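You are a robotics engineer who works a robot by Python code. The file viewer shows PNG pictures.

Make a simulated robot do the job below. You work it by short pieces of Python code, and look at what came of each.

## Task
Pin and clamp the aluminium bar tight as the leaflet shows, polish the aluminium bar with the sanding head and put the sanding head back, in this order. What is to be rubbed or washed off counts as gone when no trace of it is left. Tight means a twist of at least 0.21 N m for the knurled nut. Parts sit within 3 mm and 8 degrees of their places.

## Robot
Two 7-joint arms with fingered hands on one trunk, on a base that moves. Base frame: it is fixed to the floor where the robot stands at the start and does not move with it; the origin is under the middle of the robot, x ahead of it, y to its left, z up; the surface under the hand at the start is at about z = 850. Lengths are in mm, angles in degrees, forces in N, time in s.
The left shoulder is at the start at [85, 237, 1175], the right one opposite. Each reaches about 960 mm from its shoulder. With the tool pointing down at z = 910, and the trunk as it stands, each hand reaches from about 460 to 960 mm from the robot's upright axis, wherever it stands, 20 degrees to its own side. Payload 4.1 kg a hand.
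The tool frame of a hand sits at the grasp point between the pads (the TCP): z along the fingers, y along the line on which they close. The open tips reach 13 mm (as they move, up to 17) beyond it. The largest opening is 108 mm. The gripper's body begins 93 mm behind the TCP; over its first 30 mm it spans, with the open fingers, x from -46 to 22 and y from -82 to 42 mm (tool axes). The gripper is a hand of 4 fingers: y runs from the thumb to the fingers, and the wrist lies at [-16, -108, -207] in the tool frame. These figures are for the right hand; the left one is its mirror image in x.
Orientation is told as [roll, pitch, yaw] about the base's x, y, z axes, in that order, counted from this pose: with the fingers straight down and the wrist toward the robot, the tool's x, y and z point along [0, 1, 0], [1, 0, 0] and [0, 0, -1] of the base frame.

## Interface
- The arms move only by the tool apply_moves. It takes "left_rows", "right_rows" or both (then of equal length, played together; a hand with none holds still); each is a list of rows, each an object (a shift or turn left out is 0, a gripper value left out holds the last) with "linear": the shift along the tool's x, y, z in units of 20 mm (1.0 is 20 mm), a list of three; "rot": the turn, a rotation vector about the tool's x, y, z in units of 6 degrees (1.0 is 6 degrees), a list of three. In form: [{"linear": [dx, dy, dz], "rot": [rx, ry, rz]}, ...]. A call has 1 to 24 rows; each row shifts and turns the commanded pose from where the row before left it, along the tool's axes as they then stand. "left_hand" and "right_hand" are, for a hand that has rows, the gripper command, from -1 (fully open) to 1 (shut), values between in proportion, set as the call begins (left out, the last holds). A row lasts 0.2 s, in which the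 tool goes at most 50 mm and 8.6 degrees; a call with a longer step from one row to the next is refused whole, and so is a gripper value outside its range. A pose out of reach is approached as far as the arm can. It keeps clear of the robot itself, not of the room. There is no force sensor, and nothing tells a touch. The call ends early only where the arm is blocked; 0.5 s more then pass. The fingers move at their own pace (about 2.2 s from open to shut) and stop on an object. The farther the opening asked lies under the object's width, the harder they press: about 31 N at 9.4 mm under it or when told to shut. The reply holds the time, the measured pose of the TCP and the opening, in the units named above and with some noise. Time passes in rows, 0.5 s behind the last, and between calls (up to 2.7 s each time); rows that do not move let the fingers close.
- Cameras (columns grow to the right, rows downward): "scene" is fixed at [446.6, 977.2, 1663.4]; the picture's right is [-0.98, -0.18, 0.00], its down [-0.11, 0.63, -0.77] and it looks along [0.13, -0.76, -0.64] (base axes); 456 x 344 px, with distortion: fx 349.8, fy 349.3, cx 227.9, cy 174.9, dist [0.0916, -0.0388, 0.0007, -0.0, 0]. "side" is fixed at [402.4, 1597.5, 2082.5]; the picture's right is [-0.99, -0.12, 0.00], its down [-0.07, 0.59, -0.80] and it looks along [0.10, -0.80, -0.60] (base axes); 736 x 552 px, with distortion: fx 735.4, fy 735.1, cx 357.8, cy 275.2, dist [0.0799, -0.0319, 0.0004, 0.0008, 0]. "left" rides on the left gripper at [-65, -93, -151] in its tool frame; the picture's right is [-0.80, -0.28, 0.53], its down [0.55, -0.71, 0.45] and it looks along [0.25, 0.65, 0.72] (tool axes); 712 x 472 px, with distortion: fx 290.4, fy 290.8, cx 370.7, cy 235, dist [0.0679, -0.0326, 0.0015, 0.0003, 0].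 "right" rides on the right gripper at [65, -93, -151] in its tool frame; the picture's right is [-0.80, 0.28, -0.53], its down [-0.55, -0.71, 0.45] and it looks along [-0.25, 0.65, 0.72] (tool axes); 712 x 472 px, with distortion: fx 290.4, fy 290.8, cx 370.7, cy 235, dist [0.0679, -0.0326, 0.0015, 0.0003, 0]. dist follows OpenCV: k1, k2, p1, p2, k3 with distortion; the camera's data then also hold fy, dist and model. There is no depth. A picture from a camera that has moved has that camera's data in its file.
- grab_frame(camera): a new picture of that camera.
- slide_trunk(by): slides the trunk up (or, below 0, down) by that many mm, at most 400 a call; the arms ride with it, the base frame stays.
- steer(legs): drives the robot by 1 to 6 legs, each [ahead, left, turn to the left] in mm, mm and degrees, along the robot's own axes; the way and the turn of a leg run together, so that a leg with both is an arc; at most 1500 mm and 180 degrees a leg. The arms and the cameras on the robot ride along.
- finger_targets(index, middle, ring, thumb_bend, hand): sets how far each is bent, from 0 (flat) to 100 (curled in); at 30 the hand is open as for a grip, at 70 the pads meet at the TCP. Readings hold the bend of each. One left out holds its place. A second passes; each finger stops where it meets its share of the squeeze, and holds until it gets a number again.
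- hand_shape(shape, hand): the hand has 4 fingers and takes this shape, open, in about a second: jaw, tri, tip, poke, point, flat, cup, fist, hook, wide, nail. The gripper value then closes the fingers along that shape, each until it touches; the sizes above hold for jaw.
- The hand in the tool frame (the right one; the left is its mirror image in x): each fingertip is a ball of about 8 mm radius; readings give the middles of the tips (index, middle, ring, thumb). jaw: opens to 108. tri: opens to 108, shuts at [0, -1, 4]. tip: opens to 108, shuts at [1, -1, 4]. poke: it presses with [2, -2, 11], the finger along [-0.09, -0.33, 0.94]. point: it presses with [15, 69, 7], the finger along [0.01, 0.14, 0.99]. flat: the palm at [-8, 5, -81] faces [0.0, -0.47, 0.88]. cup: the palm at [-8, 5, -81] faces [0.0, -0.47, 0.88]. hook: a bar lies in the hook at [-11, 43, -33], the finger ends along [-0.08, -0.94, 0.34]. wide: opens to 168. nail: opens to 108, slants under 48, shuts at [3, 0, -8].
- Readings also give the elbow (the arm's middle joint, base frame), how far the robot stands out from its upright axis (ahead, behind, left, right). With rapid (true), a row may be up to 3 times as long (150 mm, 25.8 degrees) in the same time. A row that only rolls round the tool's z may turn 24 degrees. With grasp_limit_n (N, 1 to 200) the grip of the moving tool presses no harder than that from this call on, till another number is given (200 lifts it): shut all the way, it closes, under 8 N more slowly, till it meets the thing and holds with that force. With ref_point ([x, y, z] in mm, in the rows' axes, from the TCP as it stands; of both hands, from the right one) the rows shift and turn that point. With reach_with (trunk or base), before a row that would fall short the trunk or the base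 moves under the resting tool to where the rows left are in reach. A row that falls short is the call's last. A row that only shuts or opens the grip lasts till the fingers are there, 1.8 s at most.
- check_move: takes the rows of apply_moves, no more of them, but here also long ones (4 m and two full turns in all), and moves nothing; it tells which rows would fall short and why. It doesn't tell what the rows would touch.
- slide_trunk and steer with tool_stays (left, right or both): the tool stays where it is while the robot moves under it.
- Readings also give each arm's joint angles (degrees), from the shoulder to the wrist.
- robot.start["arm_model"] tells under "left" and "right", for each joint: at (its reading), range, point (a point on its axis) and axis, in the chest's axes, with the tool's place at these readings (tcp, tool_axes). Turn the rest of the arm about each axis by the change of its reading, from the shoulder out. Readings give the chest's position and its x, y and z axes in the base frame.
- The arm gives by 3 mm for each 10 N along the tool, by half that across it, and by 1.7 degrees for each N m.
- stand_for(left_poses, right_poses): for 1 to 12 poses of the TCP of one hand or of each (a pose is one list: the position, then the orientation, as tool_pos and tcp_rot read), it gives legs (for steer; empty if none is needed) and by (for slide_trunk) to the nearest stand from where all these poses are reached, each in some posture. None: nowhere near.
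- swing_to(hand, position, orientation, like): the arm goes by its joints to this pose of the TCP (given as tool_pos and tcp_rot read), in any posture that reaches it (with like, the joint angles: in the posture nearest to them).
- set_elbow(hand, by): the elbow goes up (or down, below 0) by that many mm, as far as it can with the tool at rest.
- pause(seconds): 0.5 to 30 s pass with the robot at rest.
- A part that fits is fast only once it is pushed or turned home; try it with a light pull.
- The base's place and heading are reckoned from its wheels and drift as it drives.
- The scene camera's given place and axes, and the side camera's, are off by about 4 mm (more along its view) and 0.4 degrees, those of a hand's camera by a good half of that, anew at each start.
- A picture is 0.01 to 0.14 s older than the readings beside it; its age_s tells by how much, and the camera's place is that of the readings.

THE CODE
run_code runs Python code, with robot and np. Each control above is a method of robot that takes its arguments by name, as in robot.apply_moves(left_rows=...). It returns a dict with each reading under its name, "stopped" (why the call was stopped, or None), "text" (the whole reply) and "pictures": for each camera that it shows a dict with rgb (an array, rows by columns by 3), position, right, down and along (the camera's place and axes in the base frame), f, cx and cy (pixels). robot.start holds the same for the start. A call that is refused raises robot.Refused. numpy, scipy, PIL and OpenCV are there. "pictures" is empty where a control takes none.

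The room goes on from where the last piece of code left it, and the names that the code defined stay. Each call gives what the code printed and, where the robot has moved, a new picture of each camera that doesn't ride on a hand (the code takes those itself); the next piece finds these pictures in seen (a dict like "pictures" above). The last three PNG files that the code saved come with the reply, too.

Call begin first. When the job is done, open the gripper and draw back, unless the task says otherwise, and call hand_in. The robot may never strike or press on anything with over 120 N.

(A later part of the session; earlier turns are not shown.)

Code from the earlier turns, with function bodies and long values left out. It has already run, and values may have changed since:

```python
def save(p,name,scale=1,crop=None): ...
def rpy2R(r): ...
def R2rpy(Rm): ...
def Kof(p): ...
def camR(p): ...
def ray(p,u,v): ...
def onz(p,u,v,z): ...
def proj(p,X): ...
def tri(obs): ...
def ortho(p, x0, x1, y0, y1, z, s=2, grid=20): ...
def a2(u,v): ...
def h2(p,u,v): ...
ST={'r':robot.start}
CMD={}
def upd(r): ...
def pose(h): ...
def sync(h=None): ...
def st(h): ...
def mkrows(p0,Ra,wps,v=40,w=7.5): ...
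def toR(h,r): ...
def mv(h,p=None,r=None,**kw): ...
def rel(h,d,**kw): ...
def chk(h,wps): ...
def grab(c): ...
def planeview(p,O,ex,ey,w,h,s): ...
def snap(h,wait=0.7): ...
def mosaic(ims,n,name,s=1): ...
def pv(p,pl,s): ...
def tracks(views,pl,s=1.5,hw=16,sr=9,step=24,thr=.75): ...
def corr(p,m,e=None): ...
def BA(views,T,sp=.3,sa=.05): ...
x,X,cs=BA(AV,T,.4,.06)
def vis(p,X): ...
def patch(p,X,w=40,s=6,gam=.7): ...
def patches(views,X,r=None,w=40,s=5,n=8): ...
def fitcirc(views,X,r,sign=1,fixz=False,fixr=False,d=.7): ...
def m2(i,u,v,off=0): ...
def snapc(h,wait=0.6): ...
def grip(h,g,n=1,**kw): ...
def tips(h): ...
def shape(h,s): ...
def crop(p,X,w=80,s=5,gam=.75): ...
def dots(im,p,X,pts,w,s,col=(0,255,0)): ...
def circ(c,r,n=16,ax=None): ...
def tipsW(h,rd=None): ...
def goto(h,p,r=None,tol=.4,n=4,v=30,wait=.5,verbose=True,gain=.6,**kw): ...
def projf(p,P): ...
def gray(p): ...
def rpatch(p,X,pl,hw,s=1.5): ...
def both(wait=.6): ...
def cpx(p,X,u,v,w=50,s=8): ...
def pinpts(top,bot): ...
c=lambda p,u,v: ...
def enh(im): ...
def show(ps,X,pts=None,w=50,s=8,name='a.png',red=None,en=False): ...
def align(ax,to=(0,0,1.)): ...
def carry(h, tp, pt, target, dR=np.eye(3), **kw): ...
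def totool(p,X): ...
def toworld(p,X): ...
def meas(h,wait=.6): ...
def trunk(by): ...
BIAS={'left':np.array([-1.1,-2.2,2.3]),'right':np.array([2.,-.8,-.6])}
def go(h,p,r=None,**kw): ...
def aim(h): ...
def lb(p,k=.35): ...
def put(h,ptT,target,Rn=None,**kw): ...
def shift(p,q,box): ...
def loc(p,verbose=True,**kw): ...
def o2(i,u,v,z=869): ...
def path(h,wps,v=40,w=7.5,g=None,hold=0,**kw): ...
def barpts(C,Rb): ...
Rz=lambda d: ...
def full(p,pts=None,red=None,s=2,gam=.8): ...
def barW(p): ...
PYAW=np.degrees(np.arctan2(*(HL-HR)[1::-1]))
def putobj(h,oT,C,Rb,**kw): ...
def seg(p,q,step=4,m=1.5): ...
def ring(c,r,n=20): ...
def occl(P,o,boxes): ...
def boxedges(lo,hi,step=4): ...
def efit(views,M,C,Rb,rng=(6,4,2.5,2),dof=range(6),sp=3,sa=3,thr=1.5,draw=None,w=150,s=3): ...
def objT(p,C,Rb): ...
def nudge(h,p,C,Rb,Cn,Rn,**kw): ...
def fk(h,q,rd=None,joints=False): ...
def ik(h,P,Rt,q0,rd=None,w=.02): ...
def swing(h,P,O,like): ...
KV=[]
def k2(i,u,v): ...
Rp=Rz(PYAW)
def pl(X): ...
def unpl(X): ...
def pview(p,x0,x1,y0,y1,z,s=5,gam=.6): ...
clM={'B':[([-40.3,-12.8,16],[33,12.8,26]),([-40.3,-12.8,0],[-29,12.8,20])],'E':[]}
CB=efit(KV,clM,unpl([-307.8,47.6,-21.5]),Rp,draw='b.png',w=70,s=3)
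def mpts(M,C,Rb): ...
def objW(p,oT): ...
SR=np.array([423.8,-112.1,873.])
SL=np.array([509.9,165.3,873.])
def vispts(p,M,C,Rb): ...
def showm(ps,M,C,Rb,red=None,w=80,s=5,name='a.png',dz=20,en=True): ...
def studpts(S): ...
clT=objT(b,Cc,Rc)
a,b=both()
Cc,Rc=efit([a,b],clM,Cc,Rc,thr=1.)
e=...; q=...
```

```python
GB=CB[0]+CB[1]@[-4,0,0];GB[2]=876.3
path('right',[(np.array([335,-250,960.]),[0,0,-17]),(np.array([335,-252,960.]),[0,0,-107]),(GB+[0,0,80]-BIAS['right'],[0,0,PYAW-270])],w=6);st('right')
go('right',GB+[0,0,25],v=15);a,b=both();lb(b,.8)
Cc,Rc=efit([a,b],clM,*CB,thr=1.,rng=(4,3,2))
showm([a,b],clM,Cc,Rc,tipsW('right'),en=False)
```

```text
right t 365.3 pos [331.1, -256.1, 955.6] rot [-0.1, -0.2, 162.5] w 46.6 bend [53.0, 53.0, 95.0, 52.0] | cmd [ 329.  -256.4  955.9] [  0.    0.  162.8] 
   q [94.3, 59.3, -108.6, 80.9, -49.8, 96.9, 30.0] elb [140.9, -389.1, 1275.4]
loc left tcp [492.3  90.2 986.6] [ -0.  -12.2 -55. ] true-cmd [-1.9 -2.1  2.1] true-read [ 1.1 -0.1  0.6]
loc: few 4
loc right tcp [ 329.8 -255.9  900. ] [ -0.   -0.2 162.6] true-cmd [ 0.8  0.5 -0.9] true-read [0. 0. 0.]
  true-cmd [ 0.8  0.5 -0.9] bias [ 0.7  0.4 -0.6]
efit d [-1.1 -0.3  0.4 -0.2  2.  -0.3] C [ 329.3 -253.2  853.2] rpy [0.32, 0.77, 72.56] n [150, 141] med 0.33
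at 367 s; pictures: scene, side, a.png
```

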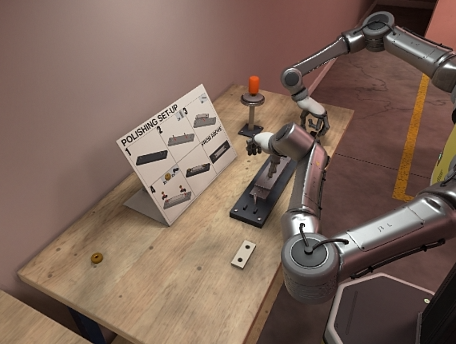

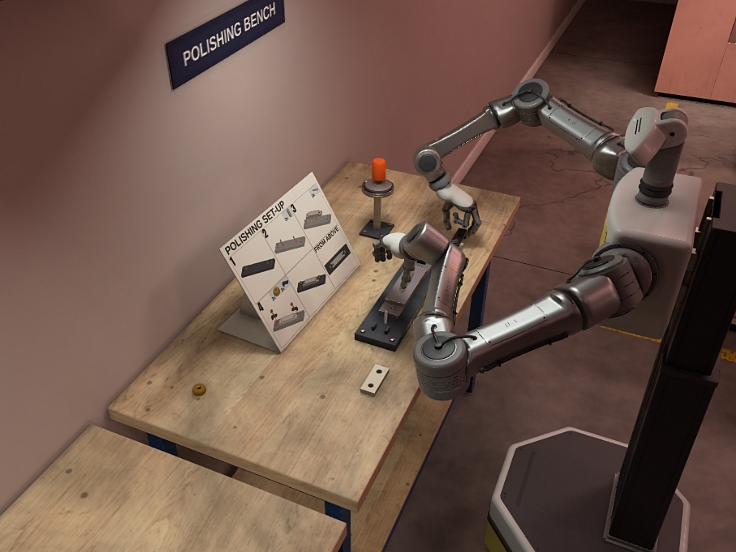

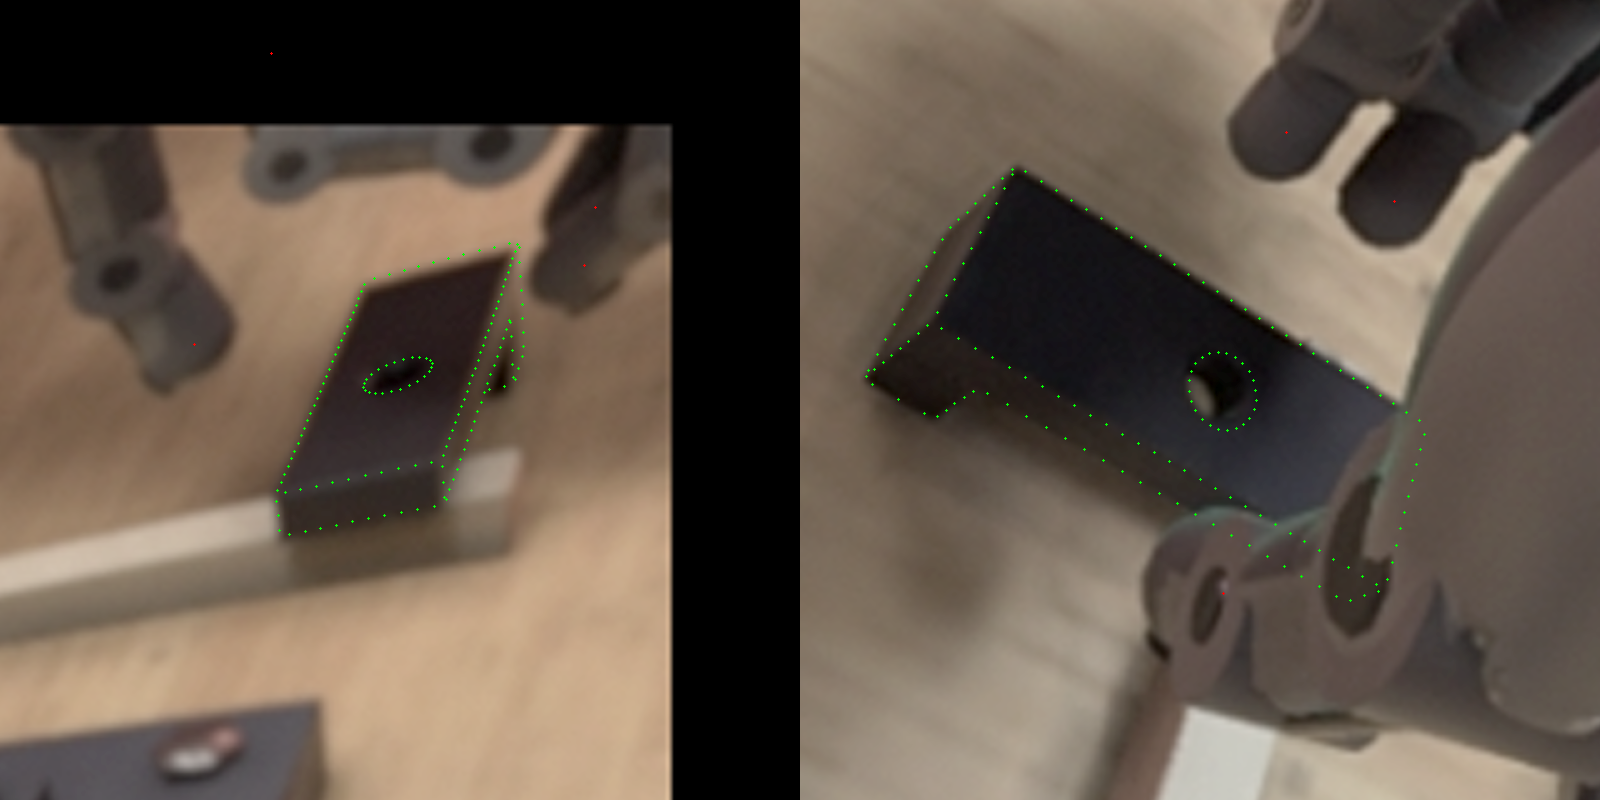

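```python
go('right',GB+[-.5,0,.7],v=8)
grip('right',1,3,grasp_limit_n=14);upd(robot.pause(seconds=1));tips('right')
a,b=both();Cc,Rc=efit([a,b],clM,*CB,rng=(4,3,2));clT=objT(b,Cc,Rc)
rel('right',[0,0,20],v=6);rel('right',[0,0,60],v=15);tips('right')
go('left',[565,360,985],[0,-12,-55])
P=CMD['right'][0].copy()
path('right',[(P,[0,0,-107]),(P,[0,0,-17])],w=5);tips('right');st('right')
RL=Rz(PYAW+180)
go('right',[420,-110,975],v=25)
putobj('right',clT,SL+[0,0,75],RL,v=25)
putobj('right',clT,SL+[0,0,37],RL,v=8);st('right')
a,b=both();lb(b,.8);Cc,Rc=efit([a,b],clM,*objW(b,clT),thr=1.);print(Cc-SL)
showm([a,b],clM,Cc,Rc,studpts(SL))
```

```text
right w 22.4 bend [63.0, 63.0, 100.0, 61.0] tips [[10.1, 18.2, 4.7], [-9.0, 17.9, 3.3], [-26.8, -5.3, -70.9], [-1.1, -18.6, 3.5]]
loc left tcp [492.2  90.2 986.6] [ -0.  -12.2 -55.1] true-cmd [-2.  -2.1  2.1] true-read [ 1.  -0.   0.6]
loc: few 1
loc right tcp [ 329.5 -255.4  875.9] [ -0.2  -0.3 162.7] true-cmd [ 1.5  1.7 -1.7] true-read [0. 0. 0.]
efit d [ 1.6 -0.9  0.3 -1.2 -0.1 -1.1] C [ 332.  -253.9  853.1] rpy [-1.97, 1.05, 71.8] n [121, 120] med 0.33
right w 22.6 bend [62.0, 63.0, 100.0, 61.0] tips [[10.1, 18.2, 4.7], [-9.0, 17.9, 3.3], [-26.8, -5.3, -70.9], [-1.1, -18.6, 3.5]]
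right w 21.6 bend [62.0, 63.0, 100.0, 62.0] tips [[10.1, 18.2, 4.7], [-9.7, 18.1, 3.6], [-26.8, -5.3, -70.9], [-1.1, -18.6, 3.5]]
right t 386.4 pos [328.8, -256.8, 956.8] rot [-0.1, -0.3, -16.6] w 21.6 bend [62.0, 63.0, 100.0, 62.0] | cmd [ 328.  -257.1  957.6] [  0.   0. -17.] 
   q [107.8, 81.1, -113.8, 124.3, -119.4, 49.6, -101.3] elb [9.0, -430.0, 1342.6]
right t 393.5 pos [512.6, 167.8, 932.0] rot [-1.3, -2.1, -16.3] w 22.7 bend [63.0, 63.0, 100.0, 61.0] | cmd [511.1 167.1 933.4] [ -1.3  -2.2 -16.4] 
   q [109.7, 10.6, -97.7, 77.8, -108.7, 68.4, -82.7] elb [283.1, -85.8, 1294.7]
loc left tcp [565.  362.8 986.2] [ -0.1 -12.3 -55.1] true-cmd [-4.3  0.4  1.7] true-read [-0.5  0.7  0.1]
loc right tcp [511.9 169.  932.4] [ -1.3  -2.1 -16.4] true-cmd [ 0.8  1.9 -1. ] true-read [-0.7  1.2  0.3]
  true-cmd [ 0.8  1.9 -1. ] bias [ 0.8  1.6 -0.9]
efit d [ 0.8 -2.3 -1.  -4.7  0.2  1.2] C [510.7 164.5 908.7] rpy [0.99, -4.62, -106.12] n [134, 108] med 0.23
[ 0.8 -0.8 35.7]
at 394 s; pictures: scene, side, a.png
```

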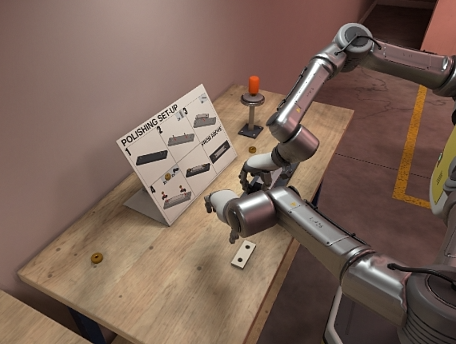

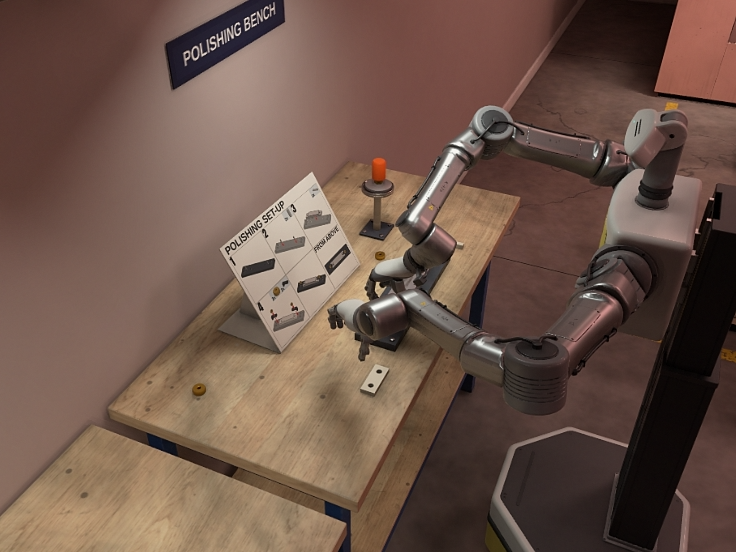

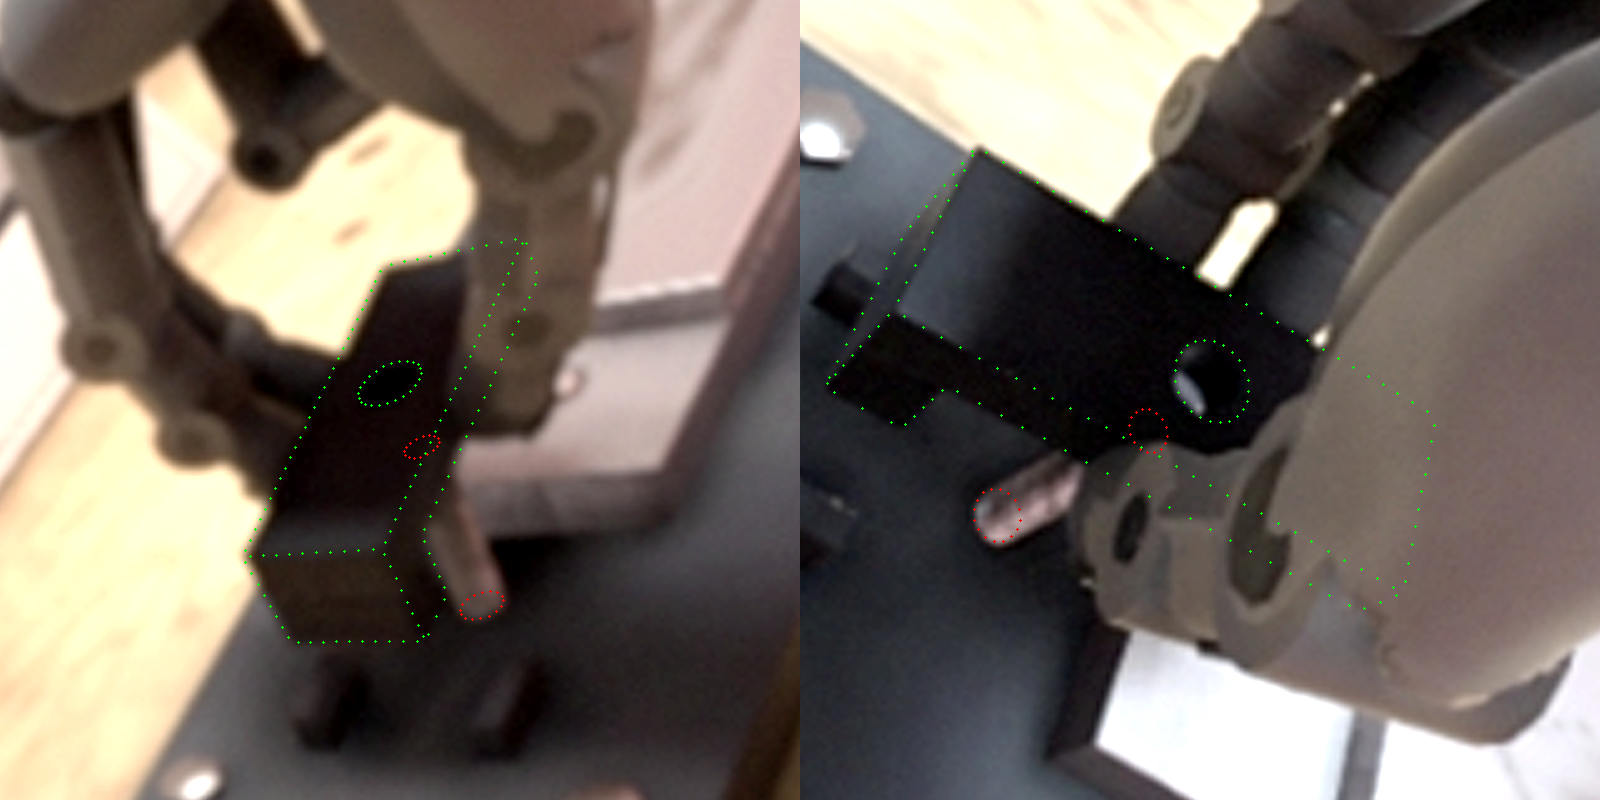

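```python
clT=objT(b,Cc,Rc)
nudge('right',b,Cc,Rc,SL+[0,0,32],RL,v=3,w=2)
a,b=both();Cc,Rc=efit([a,b],clM,*objW(b,clT),thr=1.,rng=(4,3,2));print(Cc-SL,Cc+Rc@[0,0,16]-SL);clT=objT(b,Cc,Rc)
e=SL-(Cc+Rc@[0,0,16])
if np.hypot(*e[:2])<1.8:
    rel('right',[e[0]*.9,e[1]*.9,0]);rel('right',[0,0,-13],v=1.5)
    a,b=both();Cc,Rc=efit([a,b],clM,*objW(b,clT),thr=1.);print(Cc-SL)
showm([a,b],clM,Cc,Rc,studpts(SL))
```

```text
loc left tcp [564.9 362.7 986.4] [ -0.1 -12.2 -55.1] true-cmd [-4.3  0.4  1.9] true-read [-0.5  0.6  0.3]
loc right tcp [511.3 166.9 928.6] [  3.1  -1.3 -17.7] true-cmd [ 1.1  1.  -1.3] true-read [-0.2  0.3 -0.3]
efit d [-0.1 -0.1  0.2 -0.4 -0.4 -0. ] C [510.2 164.2 904.9] rpy [0.7, -0.52, -107.32] n [125, 125] med 0.22
[ 0.3 -1.1 31.9] [ 0.1 -0.9 47.9]
loc left tcp [564.8 362.7 986.3] [ -0.1 -12.2 -55.1] true-cmd [-4.4  0.3  1.8] true-read [-0.7 -0.1  0.8]
loc right tcp [510.9 167.9 915.9] [  3.   -1.3 -17.7] true-cmd [ 0.9  1.1 -1.1] true-read [ 0.3  0.6 -0.9]
efit d [-0.   0.4 -0.1  0.8  0.4  0.7] C [509.8 165.6 892. ] rpy [0.12, 0.1, -106.57] n [122, 116] med 0.2
[-0.1  0.3 19. ]
at 399 s; pictures: scene, side, a.png
```

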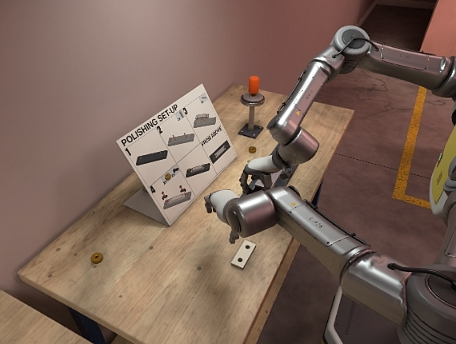

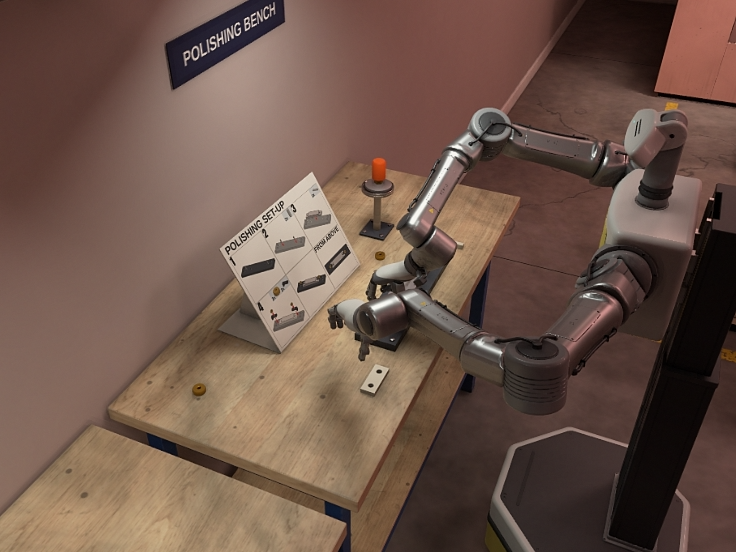

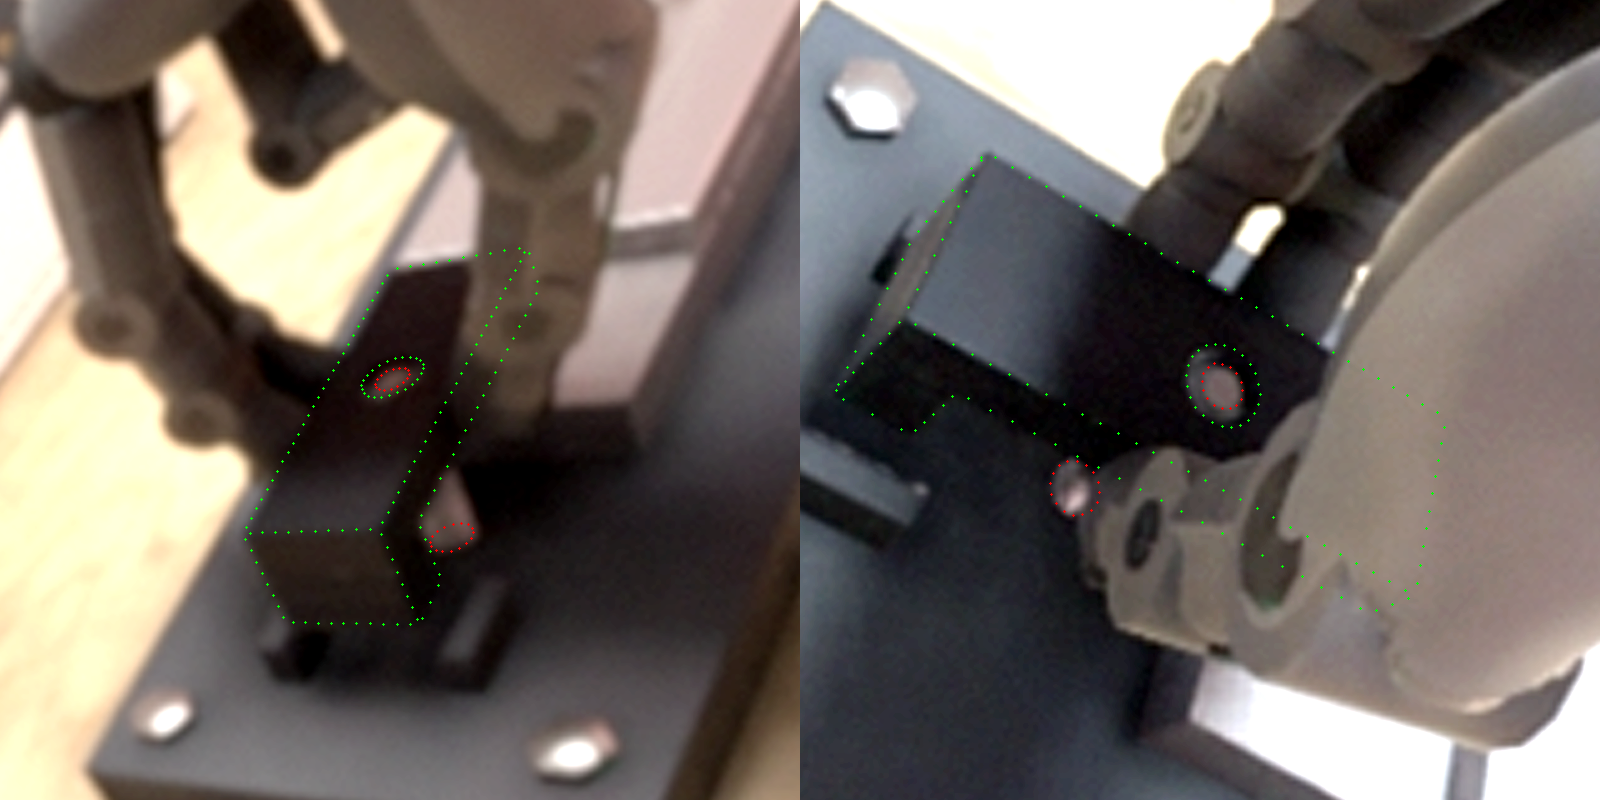

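```python
clT=objT(b,Cc,Rc)
rel('right',[0,0,-18.8],v=1.6)
a,b=both();Cc,Rc=efit([a,b],clM,*objW(b,clT),thr=1.);print(Cc-SL)
grip('right',.15,2);upd(robot.pause(seconds=.5));tips('right')
rel('right',[0,0,55],v=10)
a,b=both();Cc,Rc=efit([a,b],clM,Cc,Rc,thr=1.);print(Cc-SL)
showm([a,b],clM,Cc,Rc,studpts(SL))
go('right',[470,-60,980],[0,0,-17]);upd(robot.set_elbow(hand='right',by=-80));st('right')
NV=[]
for P,O in [([500,-140,950],[0,0,0]),([520,-130,930],[0,-20,10]),([530,-140,940],[0,5,25])]:
    go('right',P,O);p=meas('right');p['nomask']=False;NV.append(p);lb(p)
N2=np.array([556.9,-149,861])
save(np.hstack([crop(p,N2,30,8) for p in NV]),'b.png')
```

```text
loc left tcp [564.7 362.9 986.5] [ -0.1 -12.2 -55.1] true-cmd [-4.5  0.6  2. ] true-read [-0.6 -0.1  0.9]
loc right tcp [511.8 167.2 898.1] [  3.1  -1.3 -17.7] true-cmd [ 1.8  0.5 -0. ] true-read [ 0.9  0.4 -0.2]
efit d [ 0.8 -0.4 -0.3 -0.4 -1.5  0.1] C [511.4 164.5 873.9] rpy [1.61, 0.15, -106.49] n [124, 119] med 0.29
[ 1.5 -0.8  0.9]
right w 45.9 bend [54.0, 53.0, 95.0, 53.0] tips [[9.9, 30.3, 4.0], [-8.8, 30.4, 3.1], [-27.4, -7.0, -60.0], [-2.2, -31.2, 2.8]]
loc left tcp [564.7 362.7 986.3] [ -0.1 -12.3 -55.1] true-cmd [-4.5  0.3  1.9] true-read [-0.7 -0.1  0.7]
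loc right tcp [512.2 168.  952.6] [  3.   -1.3 -17.7] true-cmd [ 2.2  1.3 -0.6] true-read [ 0.2 -0.4 -0.9]
efit d [-1.   0.5  0.6  0.6  1.2  0. ] C [510.5 165.  874.5] rpy [0.28, 0.34, -106.48] n [129, 122] med 0.24
[ 0.6 -0.3  1.5]
right t 409.9 pos [469.7, -60.1, 979.6] rot [0.0, 0.0, -16.9] w 45.9 bend [53.0, 53.0, 95.0, 53.0] | cmd [469.2 -61.6 980.9] [  0.   0. -17.] 
   q [95.2, 47.1, -83.2, 103.6, -116.1, 73.8, -97.1] elb [202.8, -326.3, 1270.1]
  true-cmd [ 3.5  0.2 -2.9] bias [ 1.7  1.1 -1.6]
  true-cmd [ 3.2 -0.9 -2.3] bias [ 2.3  0.4 -1.8]
!! chest axes: [[0.9577, -0.2879, -0.0039], [0.2879, 0.9577, -0.001], [0.004, -0.0002, 1.0]]
Traceback (most recent call last):
  File "code59", line 12, in <module>
    go('right',P,O);p=meas('right');p['nomask']=False;NV.append(p);lb(p)
    ~~^^^^^^^^^^^^^
  File "code26", line 3, in go
    def go(h,p,r=None,**kw): return mv(h,np.array(p,float)-BIAS[h],r,**kw)
                                    ~~^^^^^^^^^^^^^^^^^^^^^^^^^^^^^^^^^^^^
  File "code4", line 39, in mv
    def mv(h,p=None,r=None,**kw): return path(h,[(p,r)],**kw)
                                         ~~~~^^^^^^^^^^^^^^^^
  File "code37", line 10, in path
    print('!!',r['text'][r['text'].find('chest axes'):]);upd(robot.pause(seconds=.6));sync(h);BIAS[h]=np.zeros(3);raise RuntimeError('move cut short')
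                                                                                                                  ^^^^^^^^^^^^^^^^^^^^^^^^^^^^^^^^^^^^
RuntimeError: move cut short
at 416 s; pictures: scene, side, a.png
```

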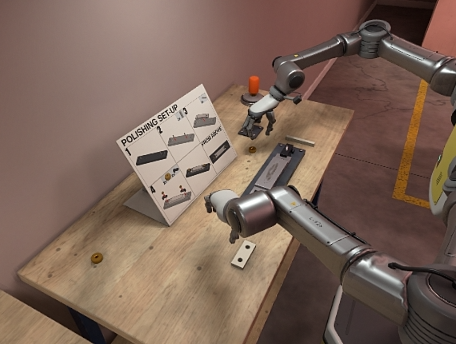

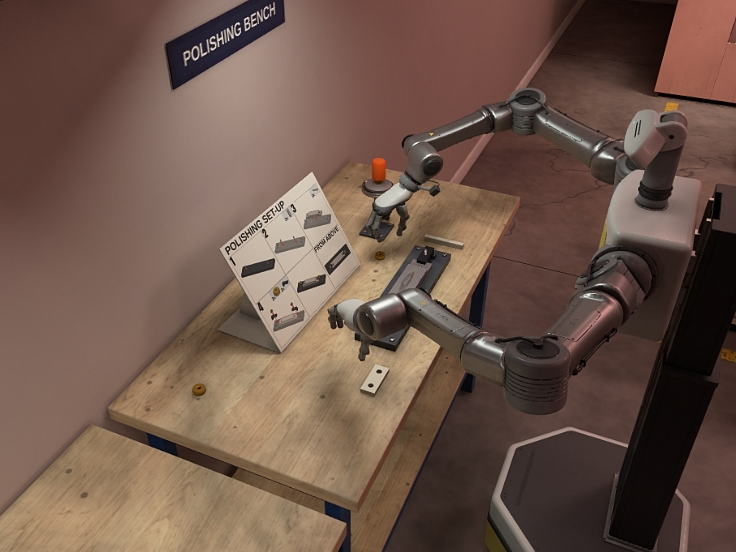

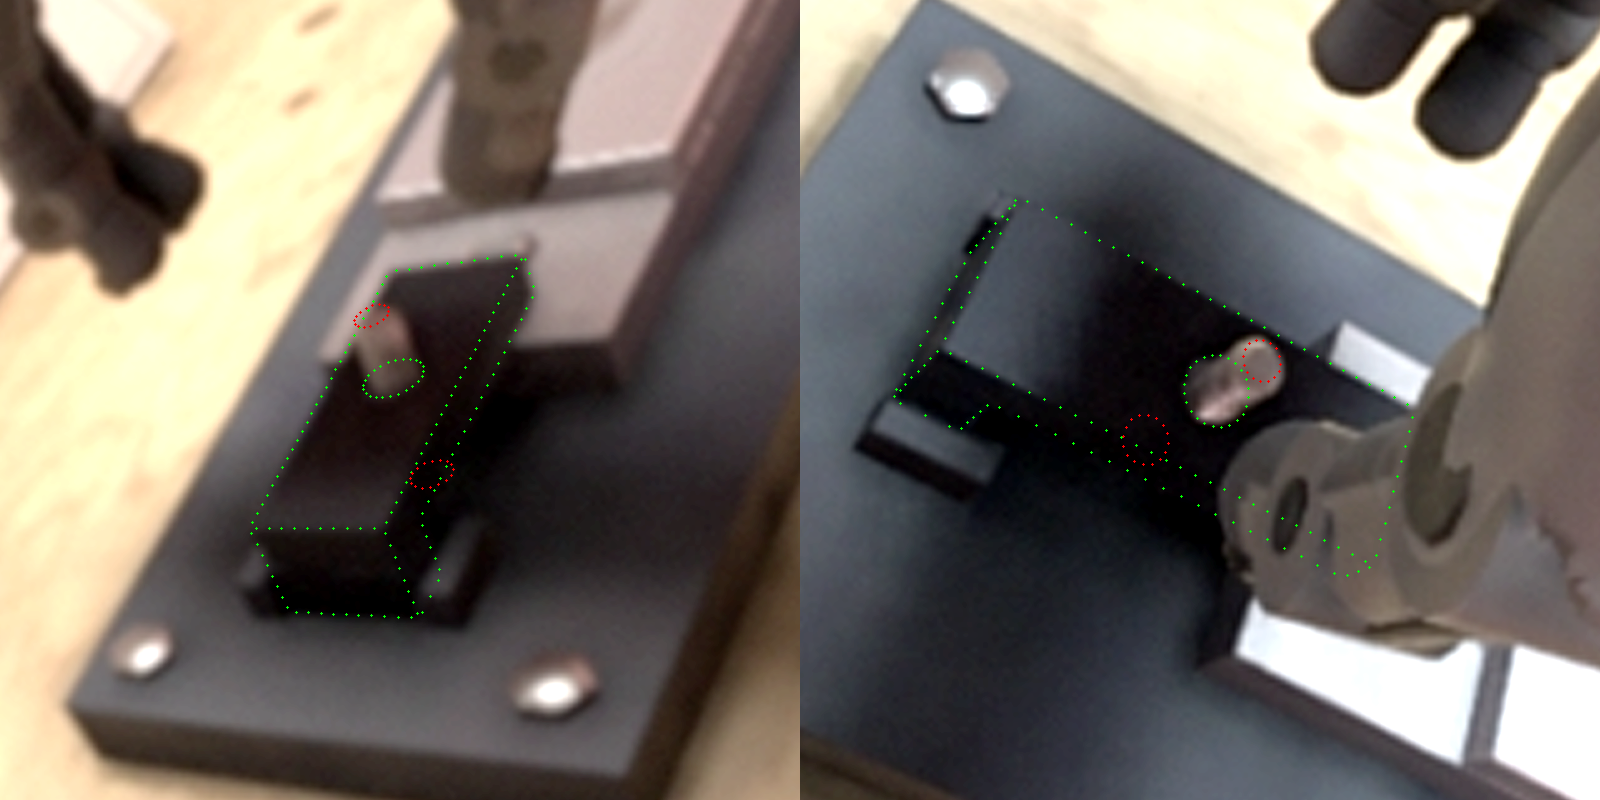

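```python
st('right')
p=meas('right');p['nomask']=False;NV.append(p)
go('right',[510,-150,960],[0,0,-17]);p=meas('right');lb(p,1);p['nomask']=False;NV.append(p);st('right')
N2=np.array([556.9,-149,862])
def cylM(r,h,rh,ch=1.2):
    return {'E':ring([0,0,h],r-ch,36)+ring([0,0,0.6],r-.3,36)+ring([0,0,h],rh,20),'B':[],'cyl':(r,h)}
save(np.hstack([crop(p,N2,30,7) for p in NV]),'b.png')
allv=NV+KV[:3]+[cs[0],cs[1],cs[7]]
print(fitcirc(allv,N2,4.5,1))
save(np.vstack([patches(allv,[556.9,-149,z],15,w=50,s=4,n=9) for z in(851,862,864,866)]),'a.png')
```

```text
right t 415.7 pos [528.0, -139.1, 938.6] rot [-0.4, 1.4, 23.1] w 46.1 bend [53.0, 53.0, 95.0, 53.0] | cmd [ 528.  -139.1  938.6] [-0.4  1.4 23.1] 
   q [85.7, 53.8, -87.1, 83.1, -86.6, 42.1, -172.1] elb [163.7, -375.8, 1226.7]
  true-cmd [0.5 0.6 1. ] bias [0.5 0.6 1. ]
right t 418.4 pos [510.7, -150.9, 960.9] rot [0.1, 0.0, -17.3] w 46.1 bend [53.0, 53.0, 95.0, 53.0] | cmd [ 510. -150.  960.] [  0.   0. -17.] 
   q [95.2, 53.0, -91.1, 94.7, -112.9, 60.8, -107.9] elb [175.0, -353.6, 1274.2]
(array([ 554. , -149.4,  863.3,    4.4]), np.float64(0.75))
at 418 s; pictures: scene, side, b.png, a.png
```

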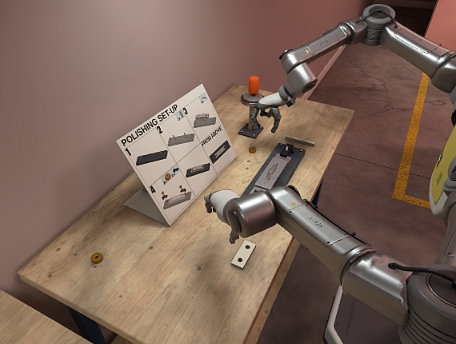

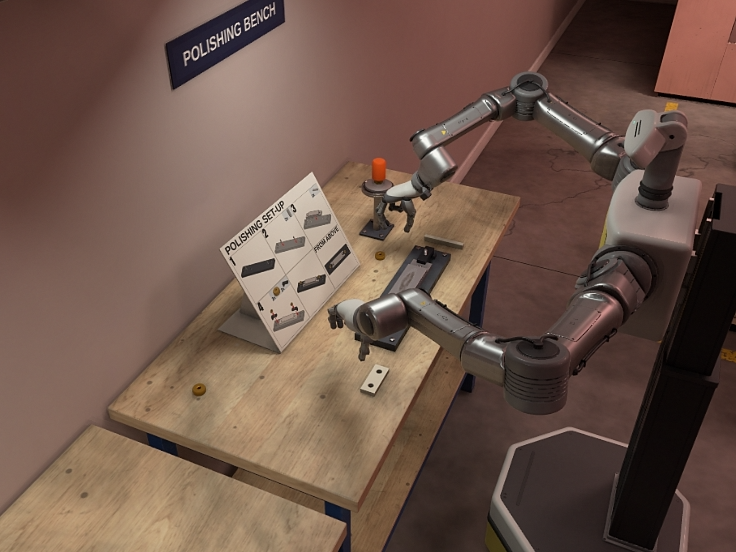

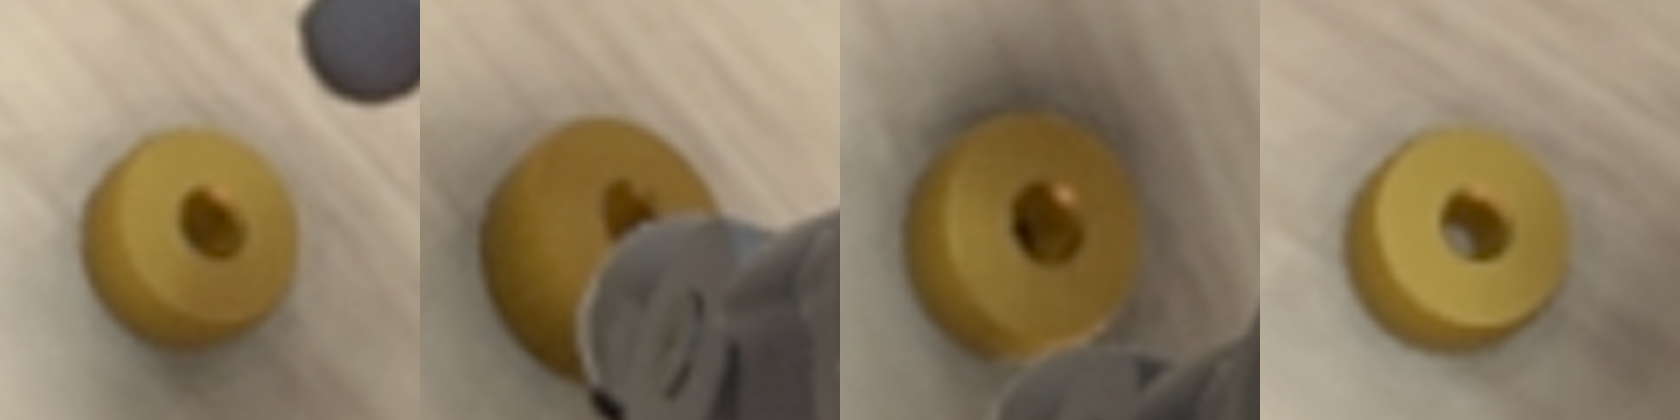

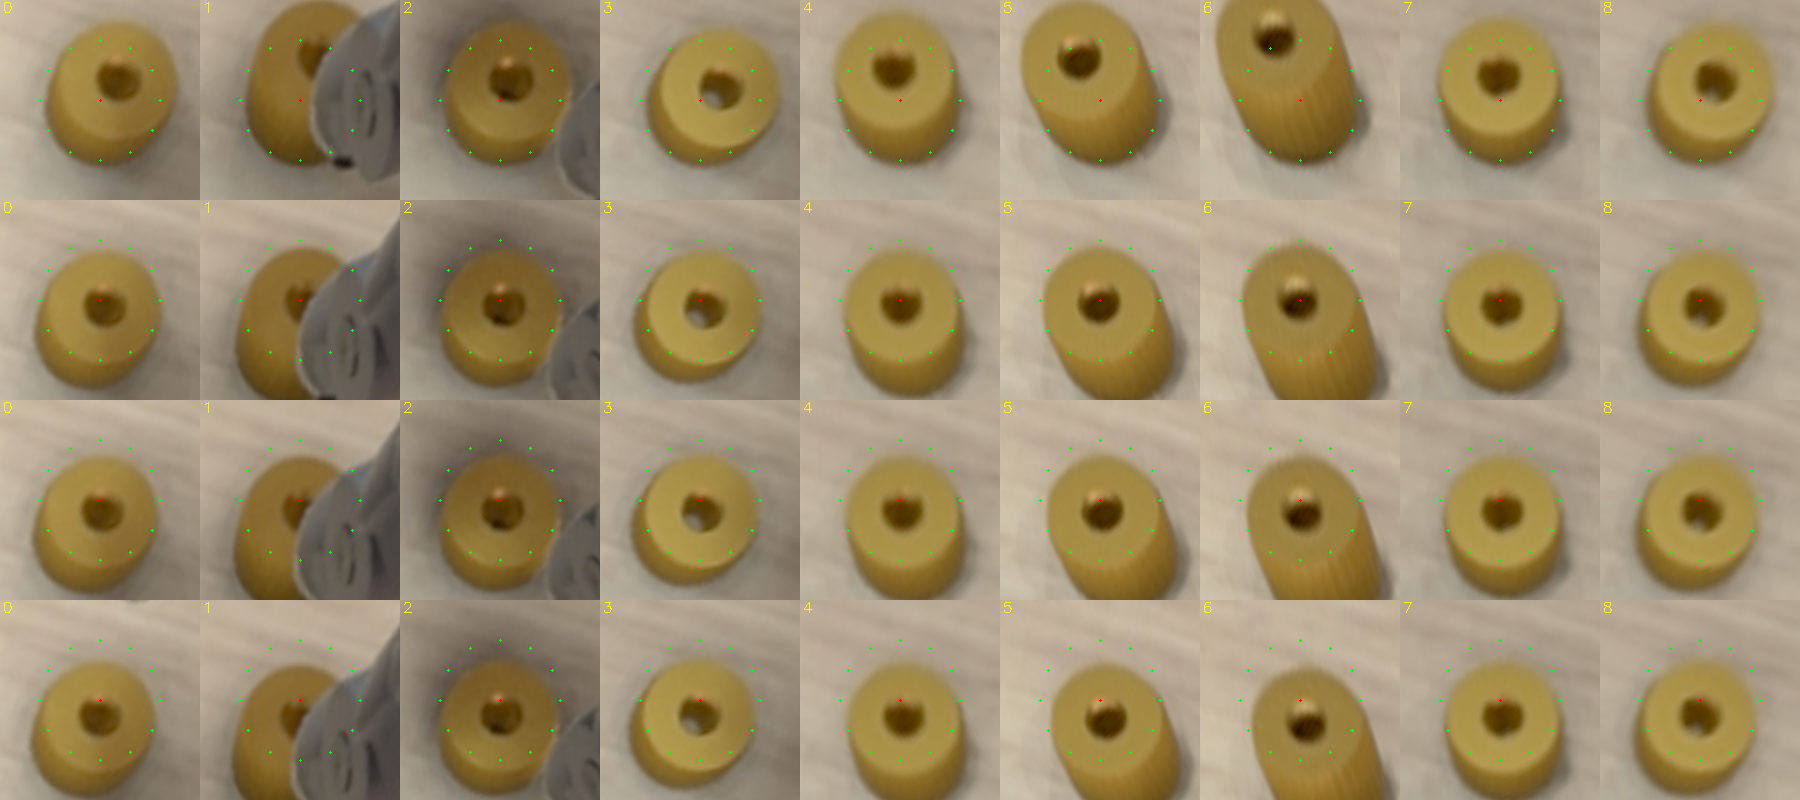

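```python
N2=np.array([554.6,-149.4,851.])
go('left',[490,90,985],[0,-12,-45])
go('right',N2+[0,0,45],[0,0,-17],v=20);lb(meas('right'),.8)
go('right',N2+[0,0,20],v=8);lb(meas('right'),.6)
go('right',N2+[0,0,14],v=2);a,b=both();tips('right')
def nutpts(C,Rn=np.eye(3)): return np.r_[circ([0,0,13],13.2,24),circ([0,0,13],5.2,12),circ([0,0,.5],14.2,24)]@Rn.T+C
show([a,b],N2+[0,0,10],nutpts(N2),red=tipsW('right'))
```

```text
  true-cmd [0.5 0.8 0.4] bias [0.5 0.7 0.5]
  true-cmd [ 0.6 -0.1 -0. ] bias [0.5 0.2 0.2]
loc left tcp [490.9  91.5 985.5] [  0.  -11.9 -44.8] true-cmd [-3.3 -0.9  1.1] true-read [ 0.3 -0.4  0.7]
loc right tcp [ 553.4 -149.6  864.7] [  0.   -0.  -17.3] true-cmd [-0.7  0.  -0.1] true-read [ 1.  -0.1  0.7]
right w 46.1 bend [53.0, 53.0, 95.0, 53.0] tips [[9.9, 30.3, 4.0], [-8.8, 30.4, 3.1], [-27.4, -7.0, -60.0], [-2.2, -31.2, 2.8]]
at 427 s; pictures: scene, side, a.png
```

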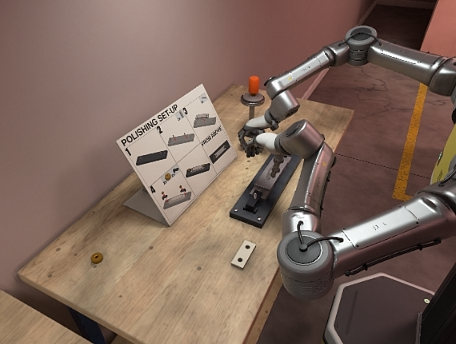

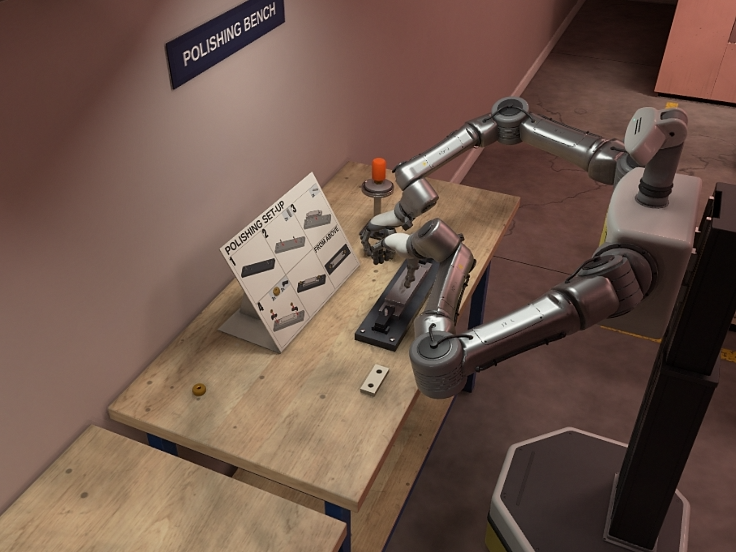

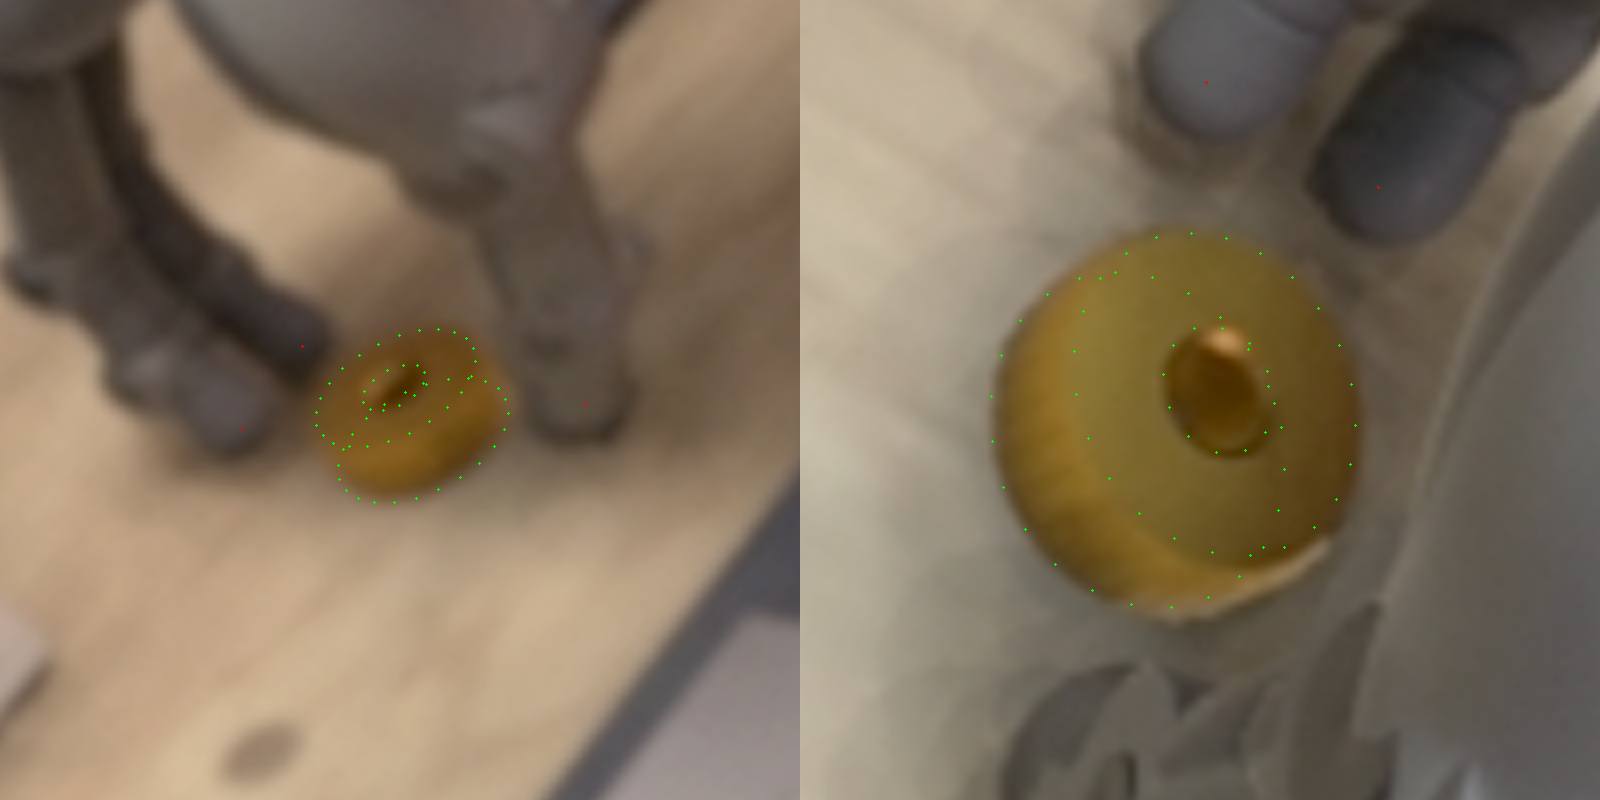

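```python
_occl=occl
def occl(P,o,boxes):
    if isinstance(boxes,str):
        n=P.copy();n[:,2]=0;return (P[:,2]<5)&(((o-P)*n).sum(1)<0)
    return _occl(P,o,boxes)
nutM={'E':ring([0,0,12.6],14.0,40)+ring([0,0,.5],14.2,40)+ring([0,0,13],5.2,16),'B':'cyl'}
Cn,Rn=efit([a,b]+NV[:1]+NV[3:],nutM,N2,np.eye(3),dof=range(5),rng=(3,2,2))
rel('right',[1,0,-1.2],v=1);b=meas('right');print(b['tp'],b['tp']-CMD['right'][0])
grip('right',1,3,grasp_limit_n=8);upd(robot.pause(seconds=1));tips('right')
a,b=both();Cn,Rn=efit([a,b],nutM,Cn,Rn,dof=range(5));nT=objT(b,Cn,Rn)
rel('right',[0,0,20],v=4);tips('right')
a,b=both();Cn,Rn=efit([a,b],nutM,*objW(b,nT),dof=range(5));showm([a,b],nutM,Cn,Rn,w=50,s=8,dz=8,en=False)
```

```text
efit d [-0.6  0.   0.3 -0.7  0.3  0. ] C [ 554.  -149.4  851.3] rpy [-0.65, 0.32, -0.0] n [73, 65, 74, 75] med 0.24
[ 554.6 -149.4  863.7] [-0.4  0.2  0.1]
right w 23.6 bend [61.0, 62.0, 100.0, 61.0] tips [[10.1, 18.9, 4.9], [-10.1, 18.3, 3.4], [-27.1, -5.5, -71.1], [-1.3, -19.7, 3.3]]
loc left tcp [491.   91.5 985.6] [  0.  -11.9 -44.8] true-cmd [-3.3 -0.8  1.1] true-read [ 0.4 -0.4  0.8]
loc right tcp [ 554.6 -149.4  863.7] [  0.1   0.  -17.3] true-cmd [-0.5  0.2  0.1] true-read [ 0.7  0.  -0.5]
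efit d [ 1.8 -0.3 -0.4 -0.7  0.4  0. ] C [ 555.9 -149.7  850.9] rpy [-1.36, 0.76, -0.01] n [65, 64] med 0.25
right w 23.6 bend [61.0, 62.0, 100.0, 62.0] tips [[9.5, 19.2, 3.3], [-9.3, 18.8, 3.2], [-27.1, -5.5, -71.1], [-1.3, -19.7, 3.3]]
loc left tcp [491.   91.5 985.5] [  0.  -11.9 -44.8] true-cmd [-3.2 -0.8  1.1] true-read [ 0.4 -0.3  0.7]
loc right tcp [ 554.6 -149.2  883.2] [  0.2  -0.  -17.3] true-cmd [-0.5  0.4 -0.4] true-read [ 0.6 -0.  -0.3]
efit d [-0.1  0.2  0.2 -0.1  1.3  0. ] C [ 555.7 -149.3  870.7] rpy [-1.34, 1.98, -0.01] n [64, 68] med 0.23
at 433 s; pictures: scene, side, a.png
```

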